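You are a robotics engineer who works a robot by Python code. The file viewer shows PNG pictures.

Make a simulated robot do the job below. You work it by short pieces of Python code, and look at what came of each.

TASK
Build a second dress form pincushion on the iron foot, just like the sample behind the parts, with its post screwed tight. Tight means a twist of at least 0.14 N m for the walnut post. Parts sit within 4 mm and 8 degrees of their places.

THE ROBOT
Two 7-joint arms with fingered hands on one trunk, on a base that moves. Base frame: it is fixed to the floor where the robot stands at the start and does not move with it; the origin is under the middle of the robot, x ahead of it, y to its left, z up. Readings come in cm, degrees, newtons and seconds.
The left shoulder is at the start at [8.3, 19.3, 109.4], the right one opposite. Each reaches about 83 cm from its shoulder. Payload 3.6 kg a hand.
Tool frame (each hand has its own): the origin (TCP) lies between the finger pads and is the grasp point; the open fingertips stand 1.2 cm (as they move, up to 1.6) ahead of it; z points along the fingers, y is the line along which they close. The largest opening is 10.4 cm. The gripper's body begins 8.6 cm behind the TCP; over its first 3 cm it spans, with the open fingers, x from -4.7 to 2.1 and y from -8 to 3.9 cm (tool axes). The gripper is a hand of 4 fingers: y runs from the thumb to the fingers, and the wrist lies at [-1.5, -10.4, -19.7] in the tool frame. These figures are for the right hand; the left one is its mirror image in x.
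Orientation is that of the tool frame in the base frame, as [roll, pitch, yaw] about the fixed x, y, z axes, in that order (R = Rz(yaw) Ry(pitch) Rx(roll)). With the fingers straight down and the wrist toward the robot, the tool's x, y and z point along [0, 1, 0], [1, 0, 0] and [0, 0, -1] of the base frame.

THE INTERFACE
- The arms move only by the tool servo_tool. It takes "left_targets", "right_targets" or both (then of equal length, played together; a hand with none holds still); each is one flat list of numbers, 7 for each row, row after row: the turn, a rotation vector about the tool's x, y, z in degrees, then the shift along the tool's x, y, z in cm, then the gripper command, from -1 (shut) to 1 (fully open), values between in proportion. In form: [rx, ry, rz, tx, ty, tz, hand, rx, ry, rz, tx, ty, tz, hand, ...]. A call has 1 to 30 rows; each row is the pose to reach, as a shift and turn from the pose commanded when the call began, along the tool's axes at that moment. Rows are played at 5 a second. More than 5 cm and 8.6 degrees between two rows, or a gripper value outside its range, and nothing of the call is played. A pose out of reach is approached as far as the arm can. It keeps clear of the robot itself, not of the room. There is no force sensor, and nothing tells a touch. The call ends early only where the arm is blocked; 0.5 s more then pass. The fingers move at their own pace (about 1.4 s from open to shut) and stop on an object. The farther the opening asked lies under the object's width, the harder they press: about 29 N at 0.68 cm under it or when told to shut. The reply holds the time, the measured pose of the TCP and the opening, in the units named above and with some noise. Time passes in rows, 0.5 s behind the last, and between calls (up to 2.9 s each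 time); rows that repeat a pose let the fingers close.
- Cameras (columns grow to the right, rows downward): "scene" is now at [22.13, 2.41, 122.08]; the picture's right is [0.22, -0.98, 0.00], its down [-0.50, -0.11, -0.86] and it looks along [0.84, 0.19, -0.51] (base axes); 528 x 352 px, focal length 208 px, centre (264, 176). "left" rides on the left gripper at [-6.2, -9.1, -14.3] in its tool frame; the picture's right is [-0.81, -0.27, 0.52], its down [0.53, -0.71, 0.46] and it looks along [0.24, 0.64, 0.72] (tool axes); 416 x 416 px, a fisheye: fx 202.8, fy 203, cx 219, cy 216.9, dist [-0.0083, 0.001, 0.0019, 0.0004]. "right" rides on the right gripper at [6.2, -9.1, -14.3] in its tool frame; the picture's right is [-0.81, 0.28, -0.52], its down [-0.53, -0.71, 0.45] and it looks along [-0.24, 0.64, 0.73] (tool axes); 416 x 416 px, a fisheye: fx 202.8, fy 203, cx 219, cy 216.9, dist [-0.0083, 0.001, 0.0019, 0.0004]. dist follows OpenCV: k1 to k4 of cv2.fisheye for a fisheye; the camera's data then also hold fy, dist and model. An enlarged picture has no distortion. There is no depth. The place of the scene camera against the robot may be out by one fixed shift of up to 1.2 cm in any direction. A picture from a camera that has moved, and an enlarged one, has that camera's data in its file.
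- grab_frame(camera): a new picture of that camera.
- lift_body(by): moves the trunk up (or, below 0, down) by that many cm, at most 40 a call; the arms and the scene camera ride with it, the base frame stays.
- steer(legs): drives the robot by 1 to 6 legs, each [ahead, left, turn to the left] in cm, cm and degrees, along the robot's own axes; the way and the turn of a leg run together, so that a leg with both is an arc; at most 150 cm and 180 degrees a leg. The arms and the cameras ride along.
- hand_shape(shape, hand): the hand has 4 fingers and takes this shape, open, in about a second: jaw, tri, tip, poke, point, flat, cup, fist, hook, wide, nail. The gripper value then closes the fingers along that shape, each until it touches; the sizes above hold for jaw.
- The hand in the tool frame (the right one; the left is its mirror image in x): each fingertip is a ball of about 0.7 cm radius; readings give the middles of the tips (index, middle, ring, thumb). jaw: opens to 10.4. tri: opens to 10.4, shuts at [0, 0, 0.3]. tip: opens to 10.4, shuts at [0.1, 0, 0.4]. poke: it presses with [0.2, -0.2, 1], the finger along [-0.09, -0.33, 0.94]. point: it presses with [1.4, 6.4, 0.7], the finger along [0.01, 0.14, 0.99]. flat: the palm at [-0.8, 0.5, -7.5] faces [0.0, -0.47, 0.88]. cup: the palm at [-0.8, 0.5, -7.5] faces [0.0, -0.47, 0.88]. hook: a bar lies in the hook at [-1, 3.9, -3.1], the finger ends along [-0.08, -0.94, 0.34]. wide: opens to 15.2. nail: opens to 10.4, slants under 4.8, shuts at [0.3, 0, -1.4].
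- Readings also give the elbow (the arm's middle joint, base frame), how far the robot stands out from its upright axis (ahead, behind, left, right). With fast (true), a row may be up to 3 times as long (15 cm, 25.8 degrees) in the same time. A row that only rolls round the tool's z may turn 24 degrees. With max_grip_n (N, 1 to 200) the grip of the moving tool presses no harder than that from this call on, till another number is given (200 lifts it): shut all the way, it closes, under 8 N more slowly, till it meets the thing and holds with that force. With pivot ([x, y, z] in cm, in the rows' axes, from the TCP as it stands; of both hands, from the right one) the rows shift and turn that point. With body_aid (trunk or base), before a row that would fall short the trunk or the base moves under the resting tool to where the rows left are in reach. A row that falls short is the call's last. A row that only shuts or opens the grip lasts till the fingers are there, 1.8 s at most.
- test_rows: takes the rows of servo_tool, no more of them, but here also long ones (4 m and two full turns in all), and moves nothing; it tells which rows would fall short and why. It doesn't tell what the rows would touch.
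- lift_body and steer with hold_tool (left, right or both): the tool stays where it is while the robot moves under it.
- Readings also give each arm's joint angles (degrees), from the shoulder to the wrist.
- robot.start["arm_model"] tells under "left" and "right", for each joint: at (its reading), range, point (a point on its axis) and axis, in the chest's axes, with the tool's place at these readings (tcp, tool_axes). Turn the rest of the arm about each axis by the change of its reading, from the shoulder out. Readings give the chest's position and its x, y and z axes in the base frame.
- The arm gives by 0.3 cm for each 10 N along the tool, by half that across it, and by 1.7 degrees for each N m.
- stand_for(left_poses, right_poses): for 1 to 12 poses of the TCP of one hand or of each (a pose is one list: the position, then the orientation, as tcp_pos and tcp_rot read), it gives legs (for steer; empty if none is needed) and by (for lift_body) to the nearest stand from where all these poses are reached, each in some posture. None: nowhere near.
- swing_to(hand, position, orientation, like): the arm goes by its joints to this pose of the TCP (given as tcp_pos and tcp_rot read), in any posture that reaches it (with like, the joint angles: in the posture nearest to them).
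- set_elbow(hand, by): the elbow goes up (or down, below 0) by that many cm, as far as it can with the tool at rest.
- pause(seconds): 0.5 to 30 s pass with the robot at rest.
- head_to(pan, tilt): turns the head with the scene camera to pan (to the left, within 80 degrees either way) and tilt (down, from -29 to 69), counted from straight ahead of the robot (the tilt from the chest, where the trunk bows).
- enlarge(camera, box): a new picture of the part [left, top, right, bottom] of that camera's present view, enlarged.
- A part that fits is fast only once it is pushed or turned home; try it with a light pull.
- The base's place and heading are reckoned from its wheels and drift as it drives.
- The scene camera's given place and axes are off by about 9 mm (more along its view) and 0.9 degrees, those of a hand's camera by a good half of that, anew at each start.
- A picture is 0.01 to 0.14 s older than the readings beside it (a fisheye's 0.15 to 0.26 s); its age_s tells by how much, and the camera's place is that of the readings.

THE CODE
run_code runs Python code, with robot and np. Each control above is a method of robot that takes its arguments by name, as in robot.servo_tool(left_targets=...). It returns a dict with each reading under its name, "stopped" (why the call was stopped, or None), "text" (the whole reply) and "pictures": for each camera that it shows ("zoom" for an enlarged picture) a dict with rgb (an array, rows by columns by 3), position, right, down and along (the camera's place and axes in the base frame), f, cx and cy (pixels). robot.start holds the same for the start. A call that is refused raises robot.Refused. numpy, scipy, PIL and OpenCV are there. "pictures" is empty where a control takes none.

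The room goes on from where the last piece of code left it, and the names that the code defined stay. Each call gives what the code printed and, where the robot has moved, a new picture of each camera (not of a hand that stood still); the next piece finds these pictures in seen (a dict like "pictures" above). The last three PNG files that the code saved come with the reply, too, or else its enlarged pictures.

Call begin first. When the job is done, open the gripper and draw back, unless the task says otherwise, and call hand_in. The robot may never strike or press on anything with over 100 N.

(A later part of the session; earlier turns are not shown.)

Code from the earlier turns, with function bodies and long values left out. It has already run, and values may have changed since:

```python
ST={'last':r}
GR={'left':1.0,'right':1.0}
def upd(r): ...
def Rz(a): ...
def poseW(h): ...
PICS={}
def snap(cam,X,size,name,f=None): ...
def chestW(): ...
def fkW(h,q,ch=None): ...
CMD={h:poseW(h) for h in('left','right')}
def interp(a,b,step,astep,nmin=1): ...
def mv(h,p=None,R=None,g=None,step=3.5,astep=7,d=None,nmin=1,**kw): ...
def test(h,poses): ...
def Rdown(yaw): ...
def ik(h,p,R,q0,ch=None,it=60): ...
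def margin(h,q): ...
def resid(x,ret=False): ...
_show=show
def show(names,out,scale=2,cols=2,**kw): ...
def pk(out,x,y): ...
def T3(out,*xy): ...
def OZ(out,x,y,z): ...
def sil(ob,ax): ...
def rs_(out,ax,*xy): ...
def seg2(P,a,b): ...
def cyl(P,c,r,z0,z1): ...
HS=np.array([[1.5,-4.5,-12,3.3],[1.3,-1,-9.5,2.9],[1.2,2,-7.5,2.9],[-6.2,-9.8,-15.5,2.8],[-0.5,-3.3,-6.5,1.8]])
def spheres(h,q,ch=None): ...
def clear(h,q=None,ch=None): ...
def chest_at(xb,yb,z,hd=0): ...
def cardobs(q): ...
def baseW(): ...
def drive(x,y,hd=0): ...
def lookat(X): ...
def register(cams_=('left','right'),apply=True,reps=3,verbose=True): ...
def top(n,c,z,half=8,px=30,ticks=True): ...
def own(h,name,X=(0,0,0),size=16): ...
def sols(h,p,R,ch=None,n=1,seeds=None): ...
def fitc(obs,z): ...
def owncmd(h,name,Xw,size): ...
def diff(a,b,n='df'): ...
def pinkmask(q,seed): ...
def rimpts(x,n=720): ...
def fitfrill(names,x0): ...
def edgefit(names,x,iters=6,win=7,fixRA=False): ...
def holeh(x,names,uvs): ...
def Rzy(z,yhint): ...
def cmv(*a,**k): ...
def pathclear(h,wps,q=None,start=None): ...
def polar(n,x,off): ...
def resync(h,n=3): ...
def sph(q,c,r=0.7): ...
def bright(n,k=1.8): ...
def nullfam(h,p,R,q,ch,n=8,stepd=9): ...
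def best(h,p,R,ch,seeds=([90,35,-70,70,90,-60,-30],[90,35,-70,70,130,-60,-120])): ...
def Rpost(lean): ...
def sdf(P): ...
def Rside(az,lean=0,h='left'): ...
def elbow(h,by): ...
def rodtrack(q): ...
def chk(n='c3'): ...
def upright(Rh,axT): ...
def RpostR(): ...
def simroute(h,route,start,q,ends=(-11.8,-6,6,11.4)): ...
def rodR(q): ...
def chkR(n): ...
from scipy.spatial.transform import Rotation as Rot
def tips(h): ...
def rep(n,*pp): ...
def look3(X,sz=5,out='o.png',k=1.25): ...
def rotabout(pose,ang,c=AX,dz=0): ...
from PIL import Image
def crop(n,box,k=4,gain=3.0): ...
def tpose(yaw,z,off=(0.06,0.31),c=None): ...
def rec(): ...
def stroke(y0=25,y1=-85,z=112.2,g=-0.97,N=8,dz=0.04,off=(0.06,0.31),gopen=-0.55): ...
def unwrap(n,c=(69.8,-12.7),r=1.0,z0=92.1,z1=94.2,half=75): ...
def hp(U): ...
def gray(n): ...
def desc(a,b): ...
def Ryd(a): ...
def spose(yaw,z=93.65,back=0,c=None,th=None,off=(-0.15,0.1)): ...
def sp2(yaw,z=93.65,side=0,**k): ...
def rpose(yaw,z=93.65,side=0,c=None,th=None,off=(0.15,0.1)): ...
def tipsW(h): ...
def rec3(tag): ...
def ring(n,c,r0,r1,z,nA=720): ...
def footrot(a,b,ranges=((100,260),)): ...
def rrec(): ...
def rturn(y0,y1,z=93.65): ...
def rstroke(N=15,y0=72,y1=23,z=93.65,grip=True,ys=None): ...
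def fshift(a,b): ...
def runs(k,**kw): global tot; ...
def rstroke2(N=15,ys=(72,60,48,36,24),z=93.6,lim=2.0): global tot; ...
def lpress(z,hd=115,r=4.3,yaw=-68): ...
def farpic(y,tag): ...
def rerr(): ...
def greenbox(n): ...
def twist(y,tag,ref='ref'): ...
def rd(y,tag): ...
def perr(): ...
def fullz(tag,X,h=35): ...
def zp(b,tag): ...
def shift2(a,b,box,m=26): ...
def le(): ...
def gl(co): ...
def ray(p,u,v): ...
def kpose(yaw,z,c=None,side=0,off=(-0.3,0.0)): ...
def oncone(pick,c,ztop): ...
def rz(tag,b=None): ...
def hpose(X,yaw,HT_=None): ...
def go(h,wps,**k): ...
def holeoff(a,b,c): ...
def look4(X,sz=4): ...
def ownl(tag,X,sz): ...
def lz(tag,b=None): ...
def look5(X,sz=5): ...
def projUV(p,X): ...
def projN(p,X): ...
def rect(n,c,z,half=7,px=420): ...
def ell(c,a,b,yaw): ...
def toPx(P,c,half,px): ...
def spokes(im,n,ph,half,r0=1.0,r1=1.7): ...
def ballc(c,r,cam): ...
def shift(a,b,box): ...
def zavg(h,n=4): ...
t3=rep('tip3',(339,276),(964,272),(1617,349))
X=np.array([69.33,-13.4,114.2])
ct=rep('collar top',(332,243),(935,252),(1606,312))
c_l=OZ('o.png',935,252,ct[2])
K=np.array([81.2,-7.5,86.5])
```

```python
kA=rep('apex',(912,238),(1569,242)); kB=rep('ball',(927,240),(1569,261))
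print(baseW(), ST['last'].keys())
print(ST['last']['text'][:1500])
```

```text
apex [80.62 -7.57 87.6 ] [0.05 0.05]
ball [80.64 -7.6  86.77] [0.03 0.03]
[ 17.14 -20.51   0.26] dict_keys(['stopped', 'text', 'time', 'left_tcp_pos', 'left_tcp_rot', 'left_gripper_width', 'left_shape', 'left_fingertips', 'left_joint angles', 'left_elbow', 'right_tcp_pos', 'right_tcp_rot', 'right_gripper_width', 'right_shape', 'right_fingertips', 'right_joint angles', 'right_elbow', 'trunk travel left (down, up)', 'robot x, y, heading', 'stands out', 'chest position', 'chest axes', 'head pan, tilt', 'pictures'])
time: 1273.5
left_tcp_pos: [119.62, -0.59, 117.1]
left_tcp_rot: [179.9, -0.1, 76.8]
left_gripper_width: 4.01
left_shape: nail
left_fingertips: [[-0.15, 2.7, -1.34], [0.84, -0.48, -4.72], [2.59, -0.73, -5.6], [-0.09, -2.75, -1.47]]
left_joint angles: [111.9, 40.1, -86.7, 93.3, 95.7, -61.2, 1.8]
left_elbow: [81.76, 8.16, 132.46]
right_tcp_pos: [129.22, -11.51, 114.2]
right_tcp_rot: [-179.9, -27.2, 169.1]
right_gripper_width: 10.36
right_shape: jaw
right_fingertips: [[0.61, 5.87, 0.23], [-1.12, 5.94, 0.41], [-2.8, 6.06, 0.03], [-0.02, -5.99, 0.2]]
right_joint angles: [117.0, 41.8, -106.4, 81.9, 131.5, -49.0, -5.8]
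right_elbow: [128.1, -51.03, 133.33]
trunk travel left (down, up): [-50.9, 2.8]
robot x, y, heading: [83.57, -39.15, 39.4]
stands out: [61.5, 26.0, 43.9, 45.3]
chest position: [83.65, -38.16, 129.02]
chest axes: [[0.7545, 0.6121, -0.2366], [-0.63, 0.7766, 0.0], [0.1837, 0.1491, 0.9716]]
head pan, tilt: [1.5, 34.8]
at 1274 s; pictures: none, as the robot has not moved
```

```python
for xy in ((862,15),(738,515),(850,15),(720,515),(1525,25),(1838,435)): print(OZ('o.png',*xy,85.15))
MY=np.array([69.33,-13.4])
_sdf4=sdf
def sdf(P):
    D=_sdf4(P)
    D['build']=np.min([cyl(P,MY,6.0,85,90),cyl(P,MY,4.2,85,92),cyl(P,MY,5.4,99,103),cyl(P,MY,4.3,99,105),cyl(P,MY,3,85,112.3),cyl(P,MY,1.5,85,113.7),cyl(P,MY,0.4,85,114.6)],axis=0)
    return D
KN=np.array([80.63,-7.58,86.8])
def Rk(yaw,tilt,dirn=0):
    # lean the hand (its back end) away from the direction dirn (0 = wall)
    ax=Rz(dirn)@np.array([0,1.,0])
    return Rot.from_rotvec(np.radians(-tilt)*ax).as_matrix()@Rdown(yaw)
print(Rk(-90,20))
FS=np.array([[3.0,3.2,-4.3,1.1],[3.0,2.5,-7.5,1.3],[0.9,4.0,-3.2,1.1],[-0.9,4.0,-3.2,1.1],[0,-3.6,-2.5,1.0],[3.3,-1,-9,1.4]])
def clear2(h,q,ch=None):
    S,N=spheres(h,q,ch);p,R,P=fkW(h,q,ch)
    F=np.array([np.r_[p+R@(s[:3]*[1 if h=='left' else -1,1,1]),s[3]] for s in FS]);S=np.r_[S,F];N=N+['fing']*len(F)
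    D=sdf(S[:,:3]);out={}
    for k,d in D.items():
        if k in('table','pen','holder'):continue
        d=d-S[:,3];i=int(np.argmin(d));out[k]=(round(float(d[i]),1),N[i])
    return out
c0,C0=chestW();print(c0,C0)
import itertools
res=[]
q0=np.array(ST['last']['left_joint angles'])
for dx,dy in itertools.product((0,5,9),(-10,0,10)):
    ch=(c0+[dx,dy,0],C0)
    for yaw,tilt in itertools.product((-105,-90,-75,-60,-45,-30),(15,22,30)):
        R=Rk(yaw,tilt);q=q0
        for pp in ((72,-3,118),(77,-5,106),(79,-7,96),KN):
            q,e=ik('left',np.array(pp,float),R,q,ch,it=40)
        if e>3e-3: continue
        c=clear2('left',q,ch);res.append((min(v[0] for v in c.values()),dx,dy,yaw,tilt,round(margin('left',q)),np.round(q),c))
res.sort(key=lambda r:-r[0])
for r in res[:16]: print(r)
print(len(res))
```

```text
[ 84.59 -12.1   85.15]
[84.67 -0.49 85.15]
[ 84.93 -12.02  85.15]
[85.14 -0.33 85.15]
[84.84  2.06 85.15]
[ 84.62 -15.2   85.15]
[[ 0.94  0.    0.34]
 [ 0.   -1.    0.  ]
 [ 0.34  0.   -0.94]]
[ 17.82 -19.79 129.02] [[ 0.97  0.    0.24]
 [-0.    1.   -0.  ]
 [-0.24  0.    0.97]]
(2.1, 0, -10, -75, 30, 38, array([  70.,   35.,  -73.,   46.,  126.,  -36., -110.]), {'card': (2.9, 'fore'), 'sample': (2.1, 'wrist'), 'wall': (2.2, 'fing'), 'build': (2.8, 'hand'), 'rib': (11.9, 'fore')})
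(2.1, 5, -10, -75, 30, 40, array([  69.,   46.,  -80.,   67.,  124.,  -26., -101.]), {'card': (5.4, 'fore'), 'sample': (2.1, 'wrist'), 'wall': (2.2, 'fing'), 'build': (2.8, 'hand'), 'rib': (12.7, 'cam')})
(1.8, 0, -10, -60, 30, 41, array([ 65.,  38., -70.,  55., 123., -24., -96.]), {'card': (3.1, 'fore'), 'sample': (3.6, 'wrist'), 'wall': (1.8, 'fing'), 'build': (2.9, 'hand'), 'rib': (9.7, 'cam')})
(1.8, 0, 0, -75, 30, 52, array([ 72.,  29., -78.,  55., 110., -26., -89.]), {'card': (6.4, 'fore'), 'sample': (1.8, 'fore'), 'wall': (2.2, 'fing'), 'build': (2.8, 'hand'), 'rib': (12.7, 'cam')})
(1.8, 0, 0, -60, 30, 20, array([  92.,   27., -127.,   61.,   78.,   11.,   -9.]), {'card': (5.2, 'fore'), 'sample': (3.1, 'fore'), 'wall': (1.8, 'fing'), 'build': (2.9, 'hand'), 'rib': (9.7, 'cam')})
(1.8, 0, 10, -60, 30, 44, array([ 79.,  21., -99.,  60.,  40.,  -8.,  10.]), {'card': (7.4, 'fore'), 'sample': (2.0, 'fore'), 'wall': (1.8, 'fing'), 'build': (2.9, 'hand'), 'rib': (9.7, 'cam')})
(1.8, 5, -10, -60, 30, 49, array([ 63.,  48., -75.,  73., 115., -15., -84.]), {'card': (4.9, 'fore'), 'sample': (3.6, 'wrist'), 'wall': (1.8, 'fing'), 'build': (2.9, 'hand'), 'rib': (9.7, 'cam')})
(1.8, 5, 0, -60, 30, 53, array([ 74.,  41., -94.,  78.,  38.,  -7.,   5.]), {'card': (7.3, 'fore'), 'sample': (2.0, 'fore'), 'wall': (1.8, 'fing'), 'build': (2.9, 'hand'), 'rib': (9.7, 'cam')})
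(1.8, 9, -10, -60, 30, 29, array([  87.,   53., -118.,   84.,   74.,    9.,  -24.]), {'card': (5.7, 'fore'), 'sample': (2.8, 'fore'), 'wall': (1.8, 'fing'), 'build': (2.9, 'hand'), 'rib': (9.7, 'cam')})
(1.6, 0, -10, -90, 30, 33, array([  75.,   29.,  -74.,   35.,  124.,  -49., -122.]), {'card': (2.2, 'fore'), 'sample': (1.6, 'wrist'), 'wall': (2.8, 'fing'), 'build': (2.0, 'fing'), 'rib': (11.6, 'fore')})
(1.6, 0, -10, -45, 30, 37, array([  82.,   40., -110.,   62.,   65.,   10.,   -1.]), {'card': (2.4, 'fore'), 'sample': (5.8, 'wrist'), 'wall': (1.6, 'fing'), 'build': (2.0, 'hand'), 'rib': (6.9, 'cam')})
(1.6, 0, 0, -45, 30, 56, array([ 70.,  33., -85.,  67.,  16.,  -8.,  32.]), {'card': (4.9, 'fore'), 'sample': (5.2, 'fore'), 'wall': (1.6, 'fing'), 'build': (2.0, 'hand'), 'rib': (6.9, 'cam')})
(1.6, 0, 10, -45, 30, 45, array([ 72.,  22., -89.,  64.,   2., -17.,  48.]), {'card': (6.1, 'fore'), 'sample': (4.1, 'fore'), 'wall': (1.6, 'fing'), 'build': (2.0, 'hand'), 'rib': (6.9, 'cam')})
(1.6, 5, -10, -45, 30, 65, array([ 64.,  50., -82.,  78.,  26.,  -2.,  20.]), {'card': (3.8, 'fore'), 'sample': (5.7, 'fore'), 'wall': (1.6, 'fing'), 'build': (2.0, 'hand'), 'rib': (6.9, 'cam')})
(1.6, 5, 0, -45, 30, 62, array([ 65.,  41., -84.,  82.,  -1., -16.,  47.]), {'card': (5.9, 'fore'), 'sample': (4.3, 'fore'), 'wall': (1.6, 'fing'), 'build': (2.0, 'hand'), 'rib': (6.9, 'cam')})
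(1.6, 5, 10, -45, 30, 51, array([ 71.,  28., -92.,  80.,  -6., -26.,  58.]), {'card': (7.1, 'fore'), 'sample': (2.9, 'fore'), 'wall': (1.6, 'fing'), 'build': (2.0, 'hand'), 'rib': (6.9, 'cam')})
150
at 1274 s; pictures: none, as the robot has not moved
```

```python
go('left',[(np.array([67,-8,122.]),Rdown(-80))])
upd(robot.hand_shape(shape='tri',hand='left'));GR['left']=1
mv('left',g=-0.35,nmin=5)
upd(robot.pause(seconds=0.5));print(ST['last']['left_fingertips'])
p,R=poseW('left');X=p+R@np.array([1,1,-5.5])
snap('scene',X,30,'a');snap('right',X,20,'c')
def bc(c,r):  # ball outline for both cameras
    return [ballc(c,r,'a')]
SS=[p+R@s[:3] for s in FS]
_show(['a'],'p1.png',scale=1.8,curves=[ballc(c,s[3],'a') for c,s in zip(SS,FS)]+[ballc(p+R@s[:3],s[3],'a') for s in HS])
_show(['c'],'p2.png',scale=1.8,curves=[ballc(c,s[3],'c') for c,s in zip(SS,FS)]+[ballc(p+R@s[:3],s[3],'c') for s in HS])
show(['a','c'],'o.png',1.6,2)
```

```text
left at [ 66.98  -7.88 122.09] [179.9    0.1    9.86] err [-0.02  0.12  0.09] [-0.12  0.08 -0.14] w 4.01 q [111.2, 42.7, -77.8, 82.3, 116.5, -78.8, -37.8] clear (12.6, 'hand', 'build')
left at [ 67.    -7.88 122.08] [179.9    0.1    9.86] err [-0.    0.12  0.08] [-0.12  0.08 -0.14] w 3.43 q [111.1, 42.7, -77.8, 82.3, 116.5, -78.7, -37.7]
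[[-0.95, 2.35, 0.43], [0.93, 2.39, 0.36], [2.53, -0.68, -5.54], [0.01, -2.52, 0.28]]
at 1280 s; pictures: scene, left, p1.png, p2.png, o.png
```

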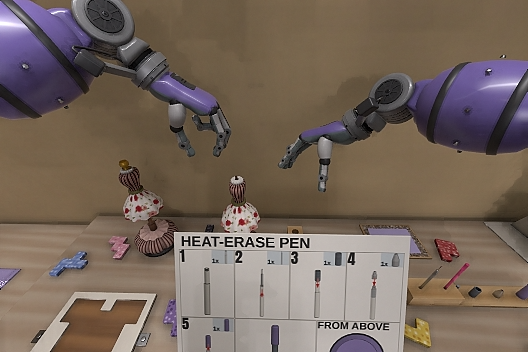

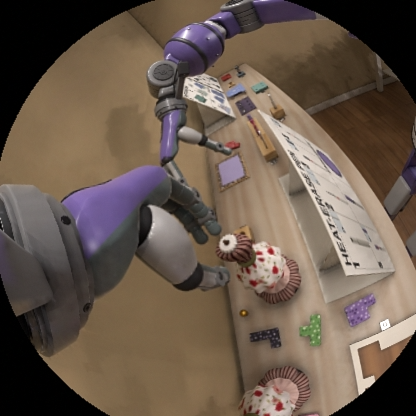

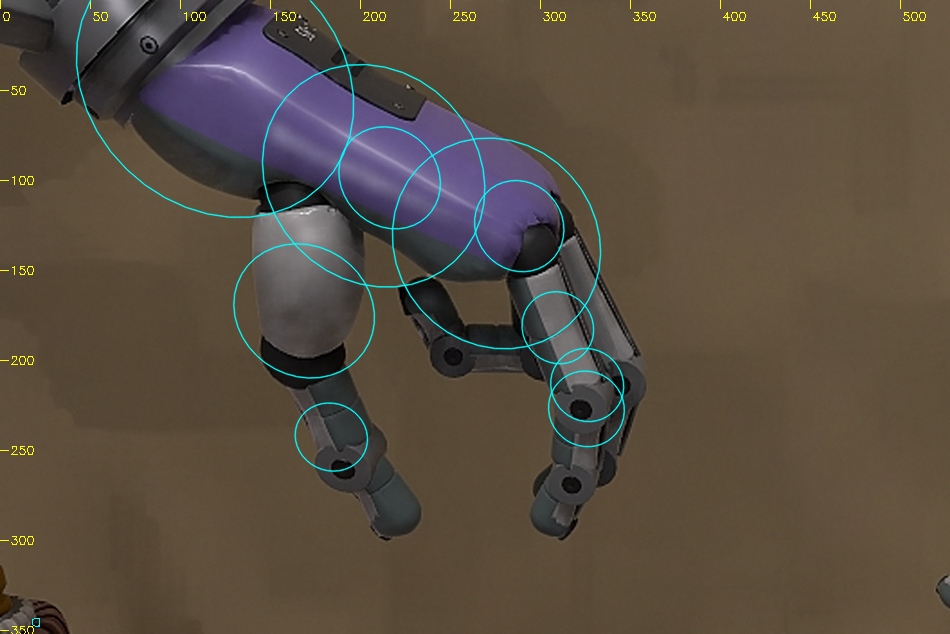

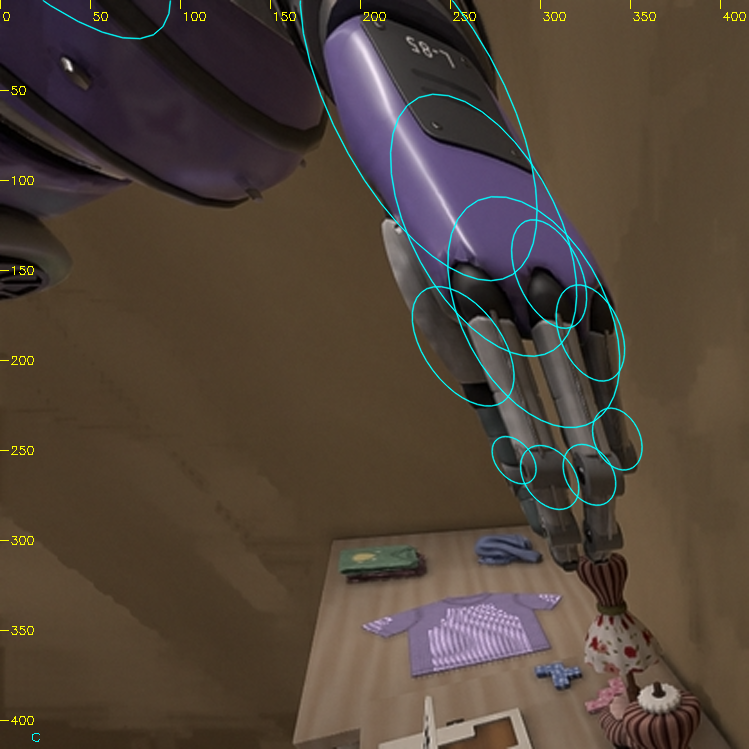

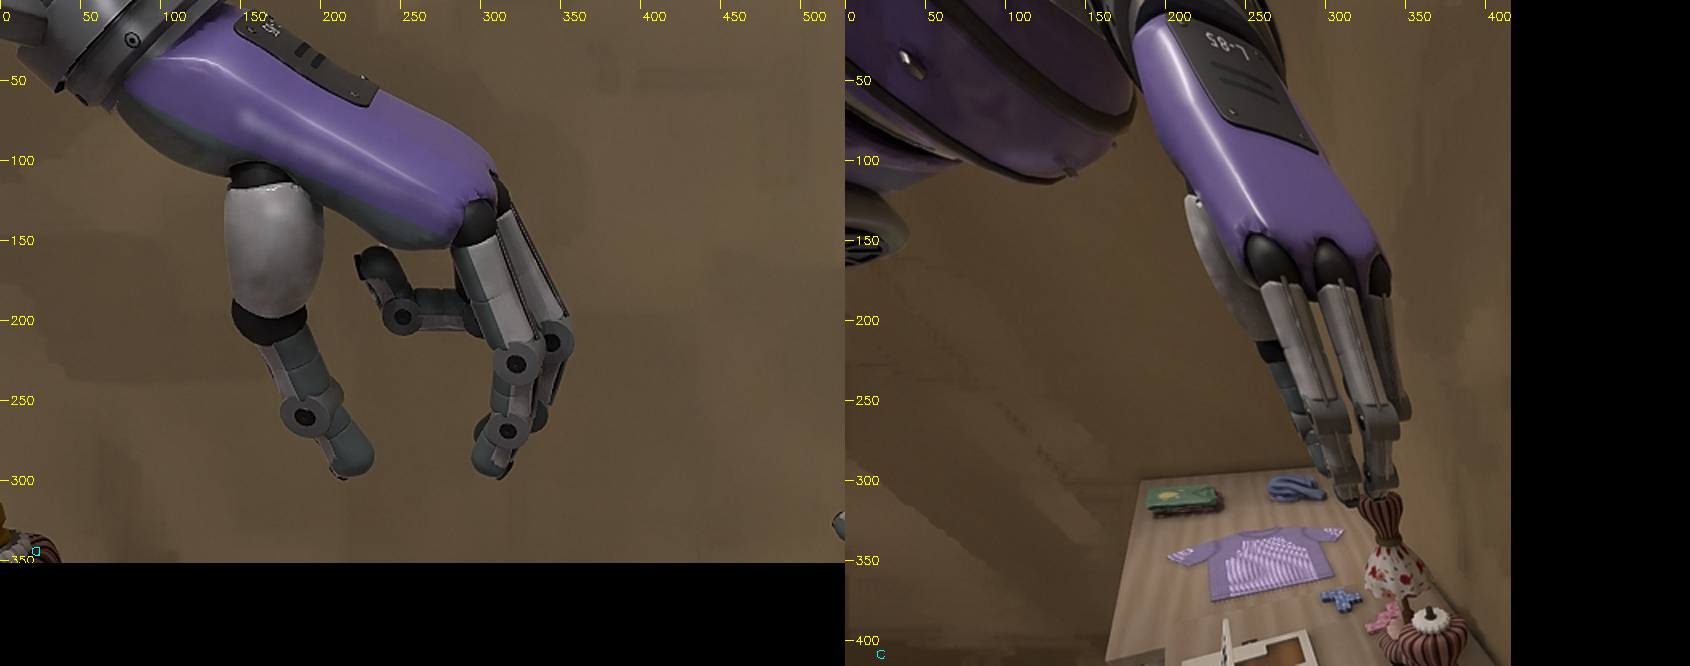

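```python
q0=np.array(ST['last']['left_joint angles']);c0,C0=chestW()
res=[]
for dx,dy in ((0,0),(0,-6),(4,-6)):
    ch=(c0+[dx,dy,0],C0)
    for yaw,tilt,dirn in itertools.product((-90,-80,-70,-60),(18,22,26),(0,20,40)):
        R=Rk(yaw,tilt,dirn);q=q0;mc=None
        for pp in ((72,-5,121),(76,-5,113),(78,-6,106),(79.5,-7,96),KN+[-0.3,0,4],KN):
            q,e=ik('left',np.array(pp,float),R,q,ch,it=40)
            c=clear2('left',q,ch); mc=c if mc is None else {k:min(c[k],mc[k]) for k in c}
        if e>3e-3: continue
        res.append((min(v[0] for v in mc.values()),dx,dy,yaw,tilt,dirn,round(margin('left',q)),np.round(q),mc))
res.sort(key=lambda r:-r[0])
for t in (18,22,26):
    for r in [r for r in res if r[4]==t][:5]: print(r)
    print()
```

```text
(1.6, 4, -6, -90, 18, 20, 46, array([ 77.,  30., -81.,  48., 108., -51., -93.]), {'card': (5.2, 'fore'), 'sample': (2.7, 'fore'), 'wall': (1.6, 'fing'), 'build': (1.6, 'hand'), 'rib': (15.0, 'fore')})
(1.3, 0, -6, -80, 18, 0, 20, array([  77.,   19.,  -72.,   22.,  118.,  -54., -107.]), {'card': (2.5, 'fore'), 'sample': (1.6, 'wrist'), 'wall': (1.3, 'fing'), 'build': (2.1, 'hand'), 'rib': (11.7, 'upper')})
(1.3, 4, -6, -90, 18, 40, 44, array([ 80.,  27., -84.,  46., 103., -54., -87.]), {'card': (4.8, 'fore'), 'sample': (4.2, 'fore'), 'wall': (1.3, 'fing'), 'build': (1.7, 'hand'), 'rib': (14.5, 'fore')})
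(1.2, 0, 0, -80, 18, 0, 29, array([ 76.,  18., -74.,  31., 113., -47., -96.]), {'card': (4.9, 'fore'), 'sample': (1.2, 'fore'), 'wall': (1.3, 'fing'), 'build': (2.1, 'hand'), 'rib': (14.4, 'fore')})
(1.1, 0, 0, -80, 18, 20, 33, array([ 78.,  18., -79.,  35., 106., -46., -86.]), {'card': (4.0, 'fore'), 'sample': (2.9, 'fore'), 'wall': (1.1, 'fing'), 'build': (1.9, 'hand'), 'rib': (13.8, 'fore')})

(1.5, 0, -6, -80, 22, 0, 32, array([  74.,   25.,  -72.,   34.,  117.,  -47., -104.]), {'card': (3.4, 'fore'), 'sample': (1.5, 'wrist'), 'wall': (1.6, 'fing'), 'build': (1.7, 'hand'), 'rib': (12.8, 'fore')})
(1.4, 0, 0, -80, 22, 20, 41, array([ 78.,  22., -82.,  43., 102., -40., -81.]), {'card': (4.1, 'fore'), 'sample': (3.1, 'fore'), 'wall': (1.4, 'fing'), 'build': (1.4, 'hand'), 'rib': (13.9, 'fore')})
(1.4, 0, -6, -80, 22, 20, 38, array([ 77.,  26., -79.,  40., 107., -44., -91.]), {'card': (2.3, 'fore'), 'sample': (3.9, 'fore'), 'wall': (1.4, 'fing'), 'build': (1.4, 'hand'), 'rib': (12.2, 'fore')})
(1.4, 4, -6, -80, 22, 20, 59, array([ 76.,  36., -84.,  61., 102., -37., -78.]), {'card': (4.9, 'fore'), 'sample': (2.9, 'fore'), 'wall': (1.5, 'fing'), 'build': (1.4, 'hand'), 'rib': (14.0, 'cam')})
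(1.3, 0, 0, -90, 22, 0, 26, array([  77.,   16.,  -73.,   28.,  113.,  -51., -108.]), {'card': (4.6, 'fore'), 'sample': (1.4, 'fore'), 'wall': (2.1, 'fing'), 'build': (1.3, 'hand'), 'rib': (14.1, 'fore')})

(1.6, 0, 0, -70, 26, 0, 51, array([ 71.,  28., -76.,  53., 107., -27., -81.]), {'card': (6.1, 'fore'), 'sample': (1.8, 'fore'), 'wall': (1.6, 'fing'), 'build': (1.6, 'hand'), 'rib': (12.3, 'cam')})
(1.6, 0, -6, -70, 26, 0, 47, array([ 70.,  32., -72.,  49., 115., -33., -94.]), {'card': (4.2, 'fore'), 'sample': (2.1, 'wrist'), 'wall': (1.6, 'fing'), 'build': (1.6, 'hand'), 'rib': (12.3, 'cam')})
(1.6, 4, -6, -70, 26, 0, 53, array([ 68.,  41., -78.,  66., 111., -25., -83.]), {'card': (6.1, 'fore'), 'sample': (1.8, 'fore'), 'wall': (1.7, 'fing'), 'build': (1.6, 'hand'), 'rib': (12.3, 'cam')})
(1.4, 0, 0, -60, 26, 0, 54, array([ 72.,  31., -83.,  58., 102., -17., -64.]), {'card': (4.8, 'cam'), 'sample': (2.7, 'fore'), 'wall': (1.4, 'fing'), 'build': (1.9, 'hand'), 'rib': (10.3, 'cam')})
(1.4, 0, -6, -60, 26, 0, 52, array([ 68.,  35., -73.,  55., 112., -24., -81.]), {'card': (4.2, 'fore'), 'sample': (3.1, 'wrist'), 'wall': (1.4, 'fing'), 'build': (1.9, 'hand'), 'rib': (10.3, 'cam')})
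at 1280 s; pictures: none, as the robot has not moved
```

```python
_spheres0=spheres
def spheres(h,q,ch=None):
    S,N=_spheres0(h,q,ch)
    if h=='left':
        p,R,P=fkW(h,q,ch);S=np.r_[S,[np.r_[p+R@s[:3],s[3]] for s in FS]];N=N+['hand']*len(FS)
    return S,N
RN=Rk(-80,20,15)
W_=[(71,-4,121),(76.5,-3.5,115),(78.5,-3.5,107),(79.2,-4.5,99),(79.8,-6.5,93),tuple(KN+[-0.3,0,3.2]),tuple(KN)]
q=np.array(ST['last']['left_joint angles']);cur=CMD['left']
for w in W_:
    mc=None
    for pp,RR in interp(cur,(np.array(w,float),RN),2,10):
        q,e=ik('left',pp,RR,q,it=30);c=clear2('left',q);mc=c if mc is None else {k:min(c[k],mc[k]) for k in c}
    cur=(np.array(w,float),RN);print(w,round(e,4),np.round(q),mc)
pl=[];a=CMD['left']
for w in W_: b=(np.array(w,float),RN);pl+=interp(a,b,6,15);a=b
print(test('left',pl))
```

```text
(71, -4, 121) 0.0 [110.  50. -79.  91. 103. -67. -44.] {'card': (16.0, 'hand'), 'sample': (15.1, 'hand'), 'wall': (11.0, 'hand'), 'build': (9.0, 'hand'), 'rib': (23.3, 'hand')}
(76.5, -3.5, 115) 0.0 [104.  43. -80.  78. 103. -63. -55.] {'card': (16.5, 'cam'), 'sample': (11.6, 'hand'), 'wall': (5.5, 'hand'), 'build': (6.3, 'hand'), 'rib': (24.0, 'hand')}
(78.5, -3.5, 107) 0.0 [ 96.  40. -81.  71. 102. -56. -62.] {'card': (11.8, 'cam'), 'sample': (6.9, 'fore'), 'wall': (3.5, 'hand'), 'build': (5.0, 'hand'), 'rib': (22.2, 'cam')}
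(79.2, -4.5, 99) 0.0 [ 88.  36. -82.  65. 101. -49. -67.] {'card': (9.4, 'cam'), 'sample': (3.2, 'fore'), 'wall': (2.8, 'hand'), 'build': (3.3, 'hand'), 'rib': (18.4, 'cam')}
(79.8, -6.5, 93) 0.0001 [ 83.  30. -82.  56. 102. -44. -73.] {'card': (7.2, 'fore'), 'sample': (2.2, 'fore'), 'wall': (2.2, 'hand'), 'build': (2.2, 'hand'), 'rib': (16.1, 'cam')}
(np.float64(80.33), np.float64(-7.58), np.float64(90.0)) 0.0002 [ 80.  25. -81.  49. 103. -43. -78.] {'card': (5.4, 'fore'), 'sample': (2.7, 'fore'), 'wall': (1.6, 'hand'), 'build': (2.2, 'hand'), 'rib': (15.1, 'cam')}
(np.float64(80.63), np.float64(-7.58), np.float64(86.8)) 0.0004 [ 77.  20. -79.  39. 106. -43. -86.] {'card': (4.4, 'fore'), 'sample': (2.5, 'fore'), 'wall': (1.3, 'hand'), 'build': (2.8, 'hand'), 'rib': (14.1, 'fore')}
every row is in reach
left fingertips at the last pose, as now bent (base frame): [[126.0, 8.9, 86.2], [127.1, 10.2, 86.8], [124.6, 11.7, 93.0], [122.8, 12.7, 86.7]]
at 1280 s; pictures: scene
```

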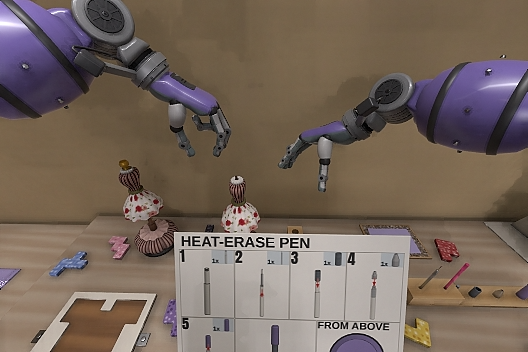

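```python
go('left',[(np.array(w,float),RN) for w in W_[:3]],step=2.5)
lookat([72,0,103])
q=np.array(ST['last']['left_joint angles']);print(clear2('left',q));cur=CMD['left']
for w in W_[3:]:
    mc=None
    for pp,RR in interp(cur,(np.array(w,float),RN),2,10):
        q,e=ik('left',pp,RR,q,it=30);c=clear2('left',q);mc=c if mc is None else {k:min(c[k],mc[k]) for k in c}
    cur=(np.array(w,float),RN);print(np.round(w,1),round(e,4),np.round(q),mc)
snap('scene',np.array([72,3,110.]),60,'a');snap('right',np.array([76,0,108.]),45,'c')
show(['a','c'],'o.png',1.6,2)
```

```text
left at [ 71.02  -3.96 121.22] [-178.2   -19.8     9.66] err [0.02 0.04 0.22] [-0.04  0.12 -0.03] w 3.43 q [109.5, 49.6, -77.4, 90.9, 102.7, -68.3, -44.5] clear (9.2, 'hand', 'build')
left at [ 76.54  -3.33 115.21] [-178.3   -19.8     9.66] err [0.04 0.17 0.21] [-0.13  0.1  -0.06] w 3.43 q [104.2, 43.5, -79.9, 77.1, 103.0, -63.4, -55.3] clear (5.4, 'hand', 'wall')
left at [ 78.46  -3.54 107.02] [-178.3   -19.8     9.66] err [-0.04 -0.04  0.02] [-0.13  0.1  -0.06] w 3.43 q [96.4, 40.4, -81.7, 70.9, 102.4, -56.1, -62.0] clear (3.4, 'hand', 'wall')
{'card': (12.1, 'cam'), 'sample': (7.1, 'fore'), 'wall': (3.4, 'hand'), 'build': (5.6, 'hand'), 'rib': (22.4, 'cam')}
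[79.2 -4.5 99. ] 0.0 [ 88.  36. -83.  65. 102. -49. -67.] {'card': (9.4, 'cam'), 'sample': (3.2, 'fore'), 'wall': (2.8, 'hand'), 'build': (3.3, 'hand'), 'rib': (18.4, 'cam')}
[79.8 -6.5 93. ] 0.0001 [ 83.  30. -83.  56. 102. -44. -73.] {'card': (7.2, 'fore'), 'sample': (2.2, 'fore'), 'wall': (2.2, 'hand'), 'build': (2.2, 'hand'), 'rib': (16.1, 'cam')}
[80.3 -7.6 90. ] 0.0002 [ 80.  25. -82.  49. 104. -43. -78.] {'card': (5.4, 'fore'), 'sample': (2.7, 'fore'), 'wall': (1.6, 'hand'), 'build': (2.2, 'hand'), 'rib': (15.1, 'cam')}
[80.6 -7.6 86.8] 0.0004 [ 77.  20. -79.  39. 106. -43. -86.] {'card': (4.3, 'fore'), 'sample': (2.5, 'fore'), 'wall': (1.3, 'hand'), 'build': (2.8, 'hand'), 'rib': (14.1, 'fore')}
at 1286 s; pictures: scene, left, o.png
```

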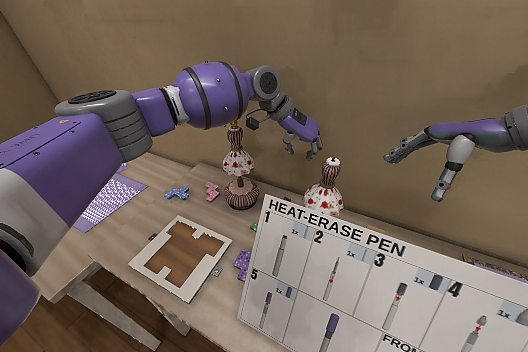

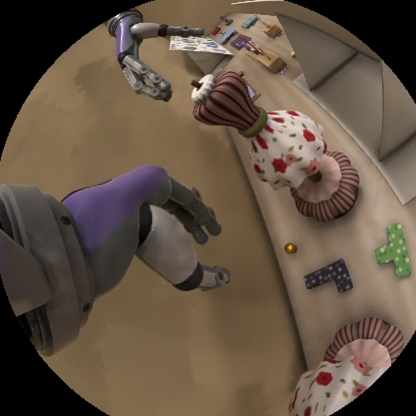

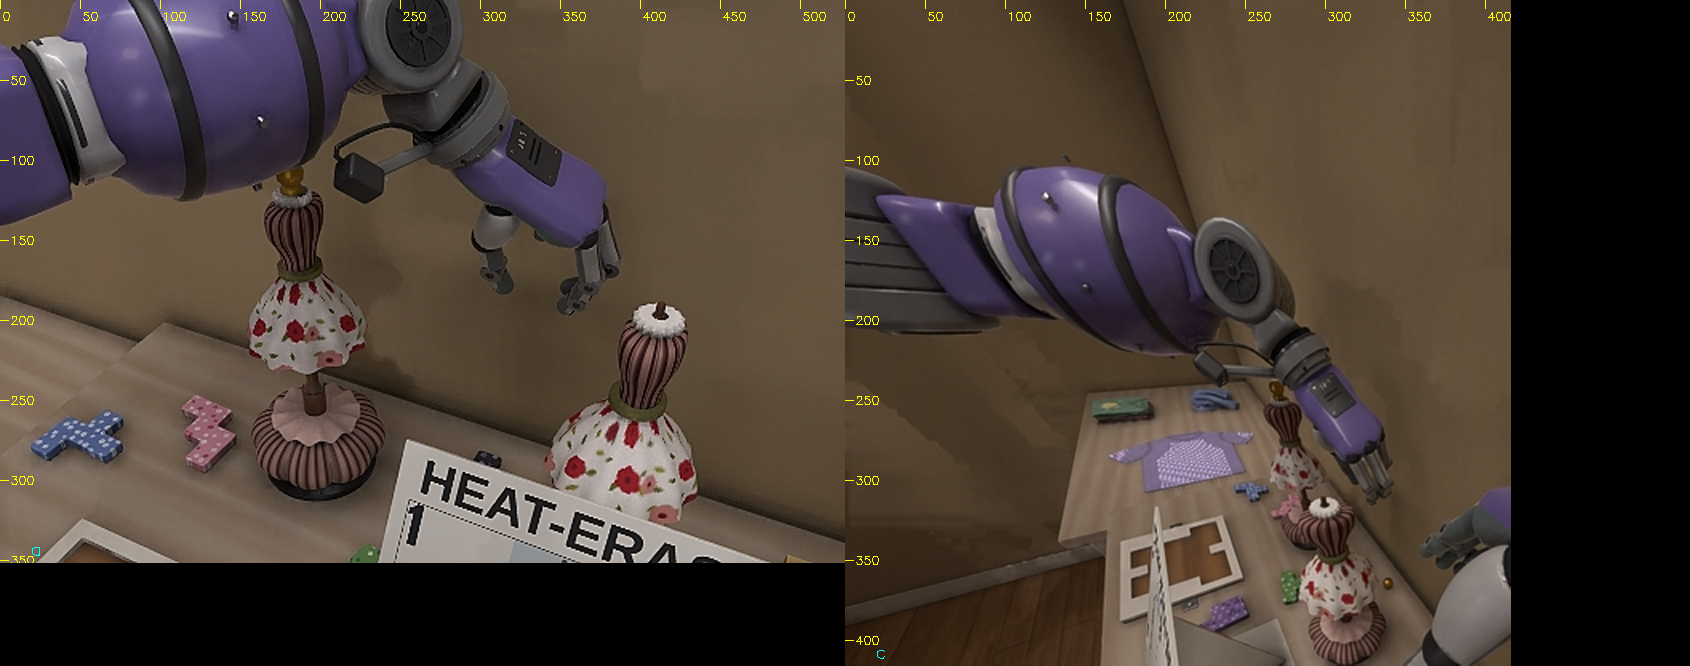

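```python
S,N=spheres('left',np.array(ST['last']['left_joint angles']))
def ballo(c,r,cam):
    o=PICS[cam]['position'];d=c-o;L=np.linalg.norm(d);d/=L
    cc=c-d*r*r/L;rr=r*np.sqrt(1-(r/L)**2);u=np.cross(d,[0,0,1]);u/=np.linalg.norm(u);v=np.cross(d,u)
    t=np.linspace(0,2*np.pi,40)[:,None];return cc+rr*(np.cos(t)*u+np.sin(t)*v)
snap('scene',np.array([66,5,122.]),70,'a')
_show(['a'],'p1.png',scale=1.6,curves=[ballo(s[:3],s[3],'a') for s in S[3:14]])
_show(['c'],'p2.png',scale=1.8,curves=[ballo(s[:3],s[3],'c') for s in S[3:14]])
print(np.round(S[:14],1))
```

```text
[[ 27.4   4.7 128.    5.8]
 [ 36.3  11.  127.    5.8]
 [ 45.2  17.3 126.    5.8]
 [ 54.7  15.2 126.    4.5]
 [ 59.8  12.2 126.2   6. ]
 [ 62.8  10.4 126.3   6. ]
 [ 65.7   8.8 126.4   6. ]
 [ 71.6   5.3 126.6   4.8]
 [ 73.6   2.4 122.4   3.6]
 [ 75.2   0.1 119.2   3.3]
 [ 76.4  -3.1 116.6   2.9]
 [ 77.5  -5.9 114.6   2.9]
 [ 66.    3.8 120.    2.8]
 [ 75.3  -0.9 113.3   1.8]]
at 1286 s; pictures: p1.png, p2.png
```

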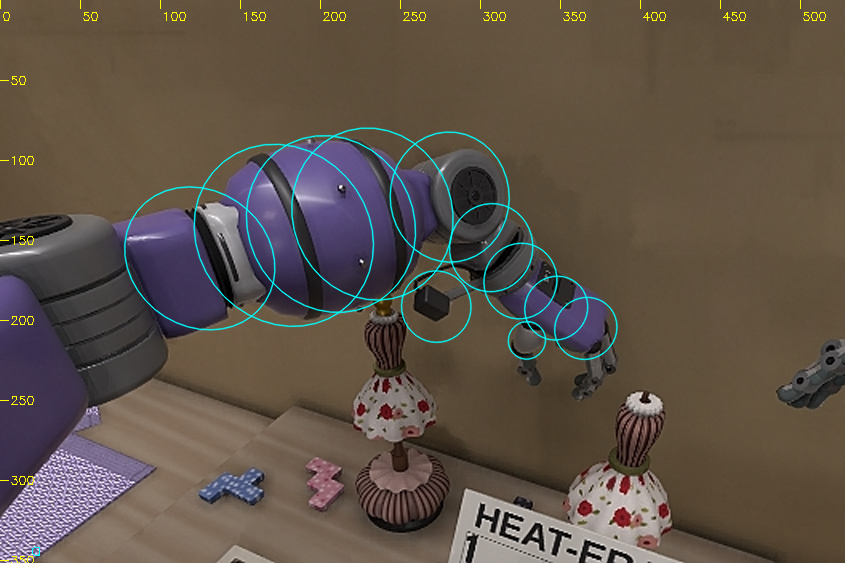

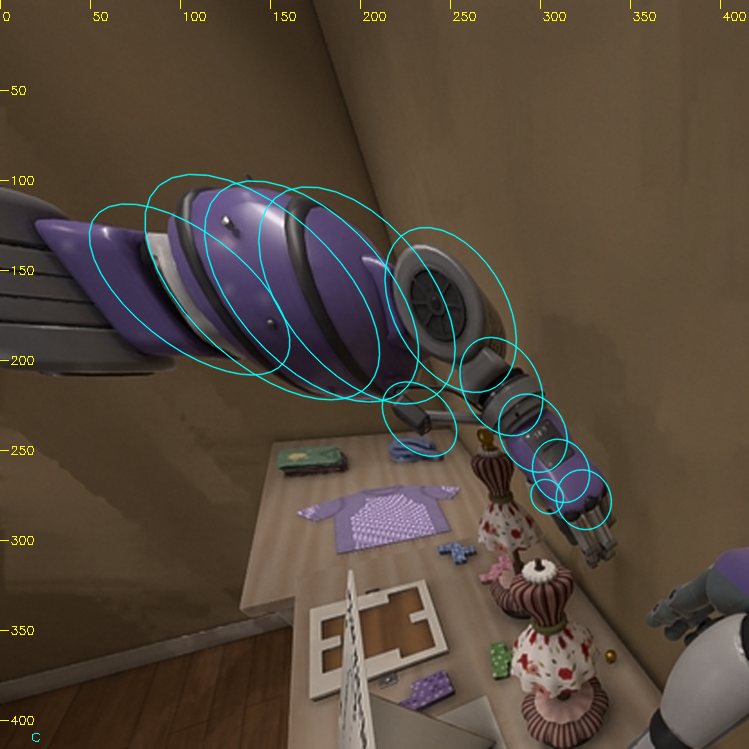

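```python
for w in ((79.0,-4.7,102),(79.4,-5.3,98),(79.9,-6.7,93)):
    cmv('left',w,RN,seg=3,step=1.5,minc=1.4);print(clear2('left',np.array(ST['last']['left_joint angles'])))
upd(robot.pause(seconds=0.5))
snap('scene',np.array([72,3,105.]),60,'a');snap('right',np.array([76,-2,98.]),35,'c');snap('left',KN,8,'b')
show(['a','b','c'],'o.png',1.25,3,marks=[KN])
```

```text
left at [ 78.95  -4.54 102.11] [-178.3   -19.8     9.66] err [-0.05  0.16  0.11] [-0.13  0.1  -0.06] w 3.43 q [91.1, 37.6, -81.5, 67.9, 100.6, -51.8, -64.2] clear (2.9, 'hand', 'wall')
{'card': (9.7, 'cam'), 'sample': (4.4, 'fore'), 'wall': (2.9, 'hand'), 'build': (3.5, 'hand'), 'rib': (19.5, 'cam')}
left at [79.46 -5.23 98.22] [-178.2   -19.8     9.76] err [0.06 0.07 0.22] [-0.04  0.12  0.07] w 3.43 q [87.0, 34.6, -80.8, 63.2, 100.1, -49.1, -67.7] clear (2.4, 'hand', 'wall')
{'card': (9.4, 'cam'), 'sample': (3.1, 'fore'), 'wall': (2.4, 'hand'), 'build': (3.3, 'hand'), 'rib': (18.0, 'cam')}
left at [80.08 -6.66 93.14] [-178.2   -19.7     9.66] err [0.18 0.04 0.14] [-0.05  0.21 -0.03] w 3.43 q [83.1, 29.4, -81.9, 55.6, 101.8, -45.0, -73.0] clear (1.9, 'hand', 'wall')
{'card': (7.1, 'fore'), 'sample': (2.4, 'fore'), 'wall': (1.9, 'hand'), 'build': (2.3, 'hand'), 'rib': (16.3, 'cam')}
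at 1292 s; pictures: scene, left, o.png
```

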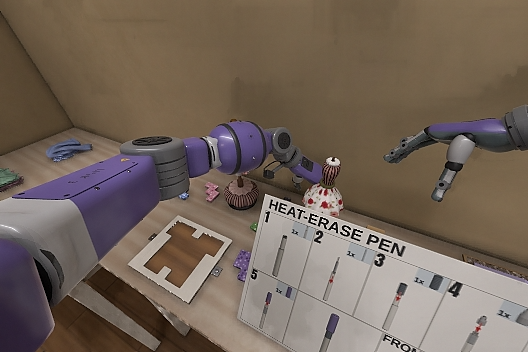

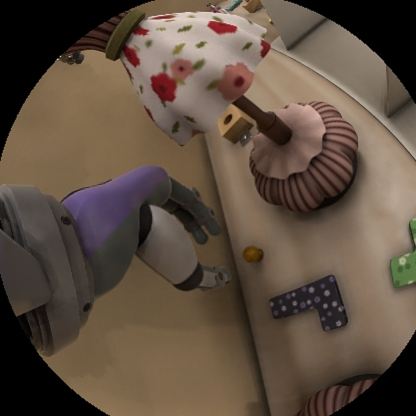

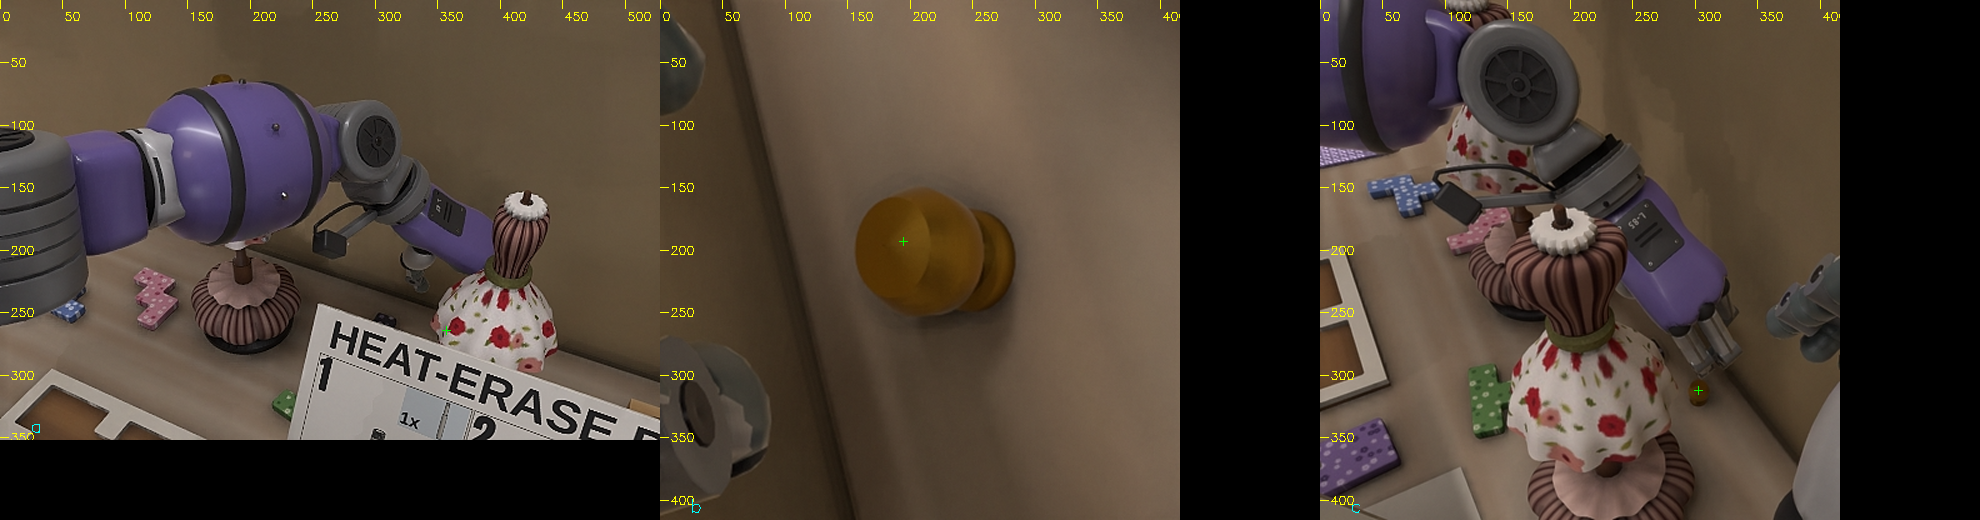

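```python
print('left cam, ball at z86.8',OZ('o.png',918,251,86.8))
cmv('left',KN+[-0.35,0.1,2.9],RN,seg=3,step=1.0,minc=1.0)
upd(robot.pause(seconds=0.5));print(clear2('left',np.array(ST['last']['left_joint angles'])))
T=tipsW('left');print(T)
snap('left',KN+[0,0,1.2],9,'b');snap('right',KN+[0,0,1.5],9,'c')
show(['b','c'],'o.png',1.6,2,marks=[KN,T[0],T[1],T[3]])
```

```text
left cam, ball at z86.8 [80.4 -7.3 86.8]
left at [80.41 -7.41 89.81] [-178.2   -19.7     9.66] err [0.13 0.07 0.11] [-0.05  0.21 -0.03] w 3.43 q [79.7, 24.9, -80.0, 48.1, 102.6, -43.8, -78.5] clear (1.5, 'hand', 'wall')
{'card': (5.4, 'fore'), 'sample': (3.1, 'fore'), 'wall': (1.5, 'hand'), 'build': (2.7, 'hand'), 'rib': (15.3, 'cam')}
[array([80.08, -9.85, 89.01]), array([81.81, -9.6 , 89.7 ]), array([80.82, -6.84, 95.89]), array([80.05, -4.92, 89.61])]
at 1294 s; pictures: scene, left, o.png
```

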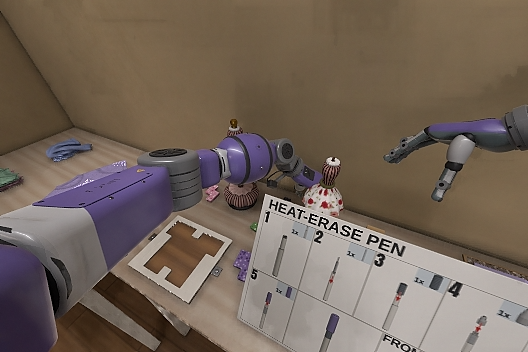

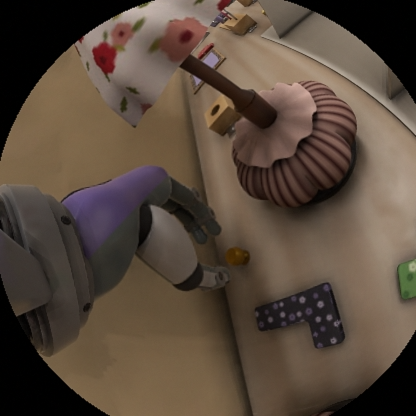

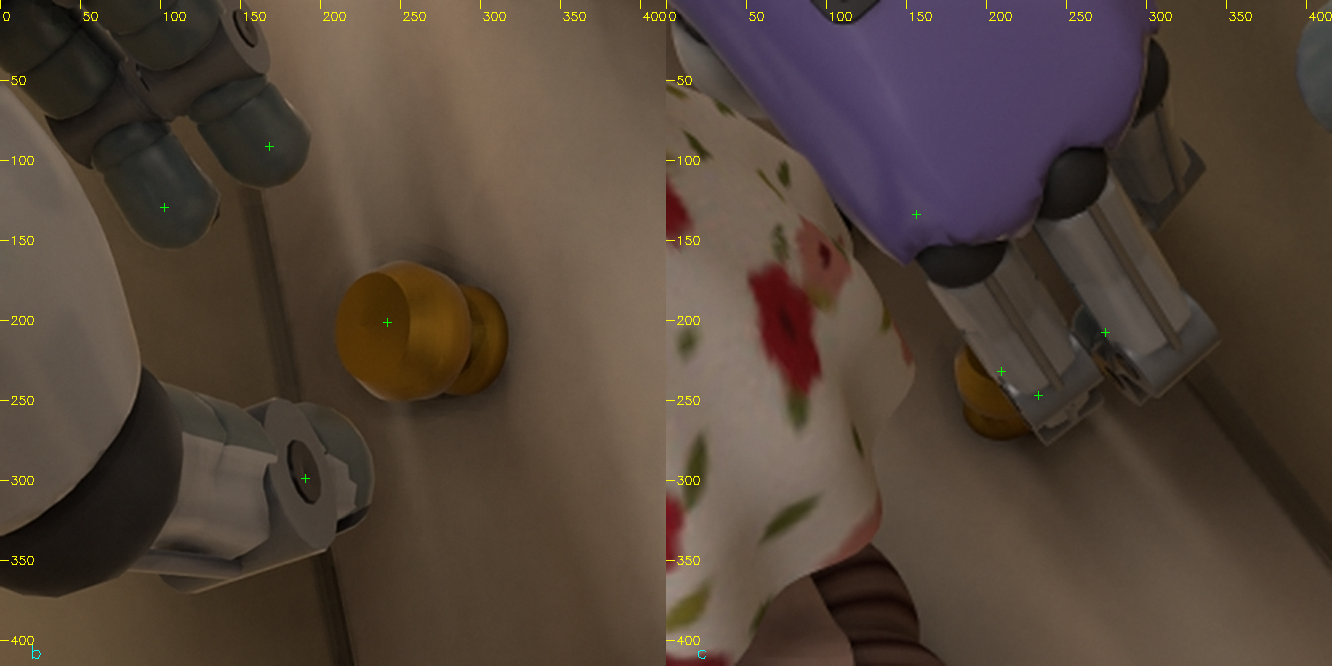

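```python
k1=OZ('o.png',400,339,86.8);k2=rep('tri',(400,339),(1003,372));print(k1)
KN2=np.array([(k1[0]+k2[0])/2,(k1[1]+k2[1])/2,86.72])
tp=KN2-RN@np.array([0,-0.15,0.36]);print(KN2,tp)
cmv('left',tp+[0,0,1.4],RN,seg=3,step=0.7,minc=0.8)
upd(robot.pause(seconds=0.5))
T=tipsW('left');print(T)
snap('left',KN+[0,0,0.6],7,'b');snap('right',KN+[0,0,1.0],8,'c')
show(['b','c'],'o.png',1.6,2,marks=[KN2,T[0],T[1],T[3]])
```

```text
tri [80.78 -7.41 86.44] [0.01 0.01]
[80.45 -7.23 86.8 ]
[80.62 -7.32 86.72] [80.52 -7.5  87.05]
left at [80.54 -7.41 88.64] [-178.2   -19.7     9.66] err [0.02 0.09 0.19] [-0.05  0.21 -0.03] w 3.43 q [78.5, 22.8, -78.7, 44.0, 103.5, -43.9, -81.9] clear (1.3, 'hand', 'wall')
[array([80.23, -9.82, 87.87]), array([81.96, -9.57, 88.56]), array([80.97, -6.81, 94.75]), array([80.21, -4.89, 88.47])]
at 1295 s; pictures: scene, left, o.png
```

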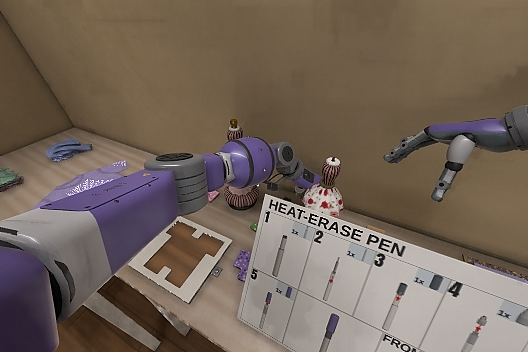

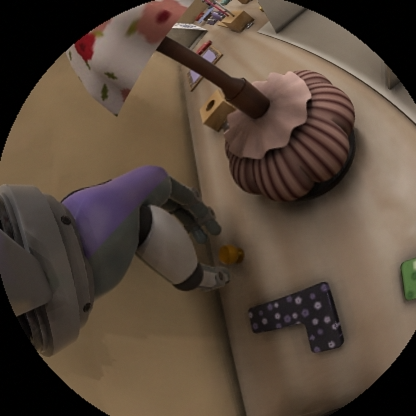

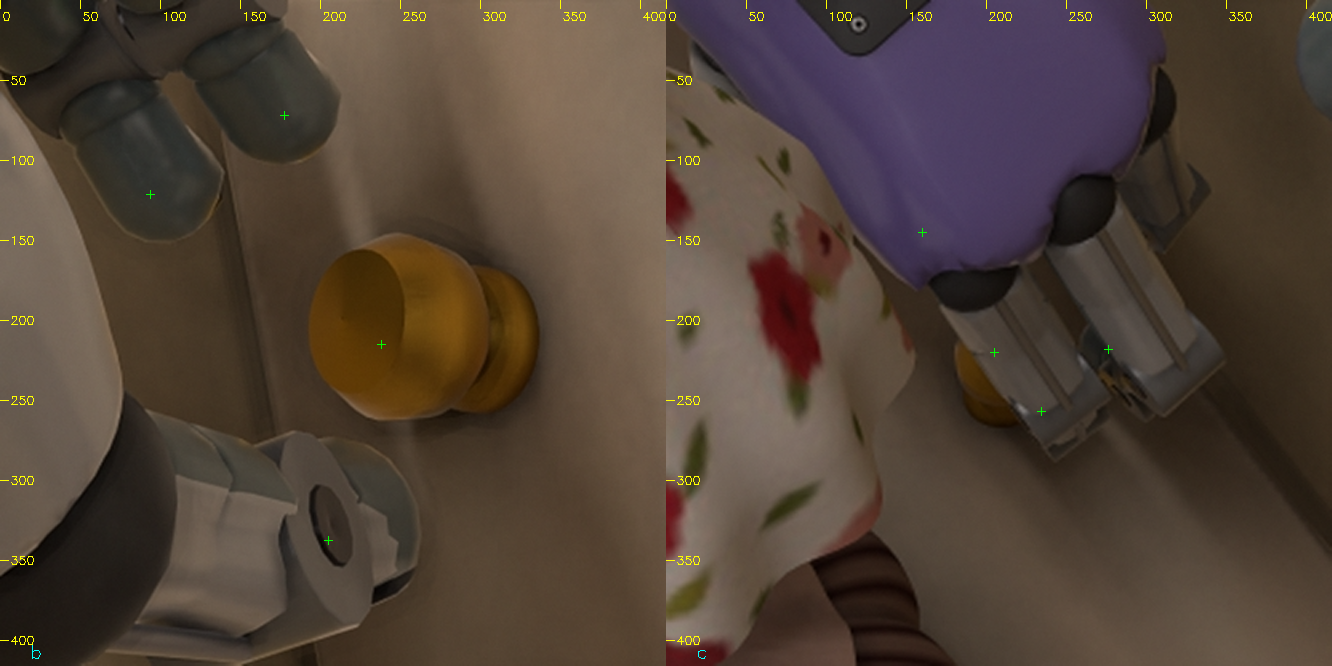

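```python
cmv('left',tp+[0,0,-0.12],RN,seg=3,step=0.5,minc=0.8)
upd(robot.pause(seconds=0.5));print(clear2('left',np.array(ST['last']['left_joint angles'])))
T=tipsW('left');print(T)
snap('left',KN+[0,0,0.2],7,'b');snap('right',KN+[0,0,1.0],10,'c');lz('k0')
show(['b','c'],'o.png',1.6,2,marks=[KN2,T[0],T[1],T[3]])
```

```text
left at [80.55 -7.5  87.09] [-178.2   -19.7     9.66] err [0.03 0.   0.16] [-0.05  0.21 -0.03] w 3.43 q [77.0, 20.9, -77.4, 40.2, 104.2, -43.6, -85.3] clear (1.3, 'hand', 'wall')
{'card': (4.5, 'fore'), 'sample': (2.5, 'fore'), 'wall': (1.3, 'hand'), 'build': (3.2, 'hand'), 'rib': (14.3, 'fore')}
[array([80.22, -9.91, 86.28]), array([81.95, -9.66, 86.97]), array([80.96, -6.91, 93.16]), array([80.19, -4.99, 86.88])]
at 1297 s; pictures: scene, left, o.png
```

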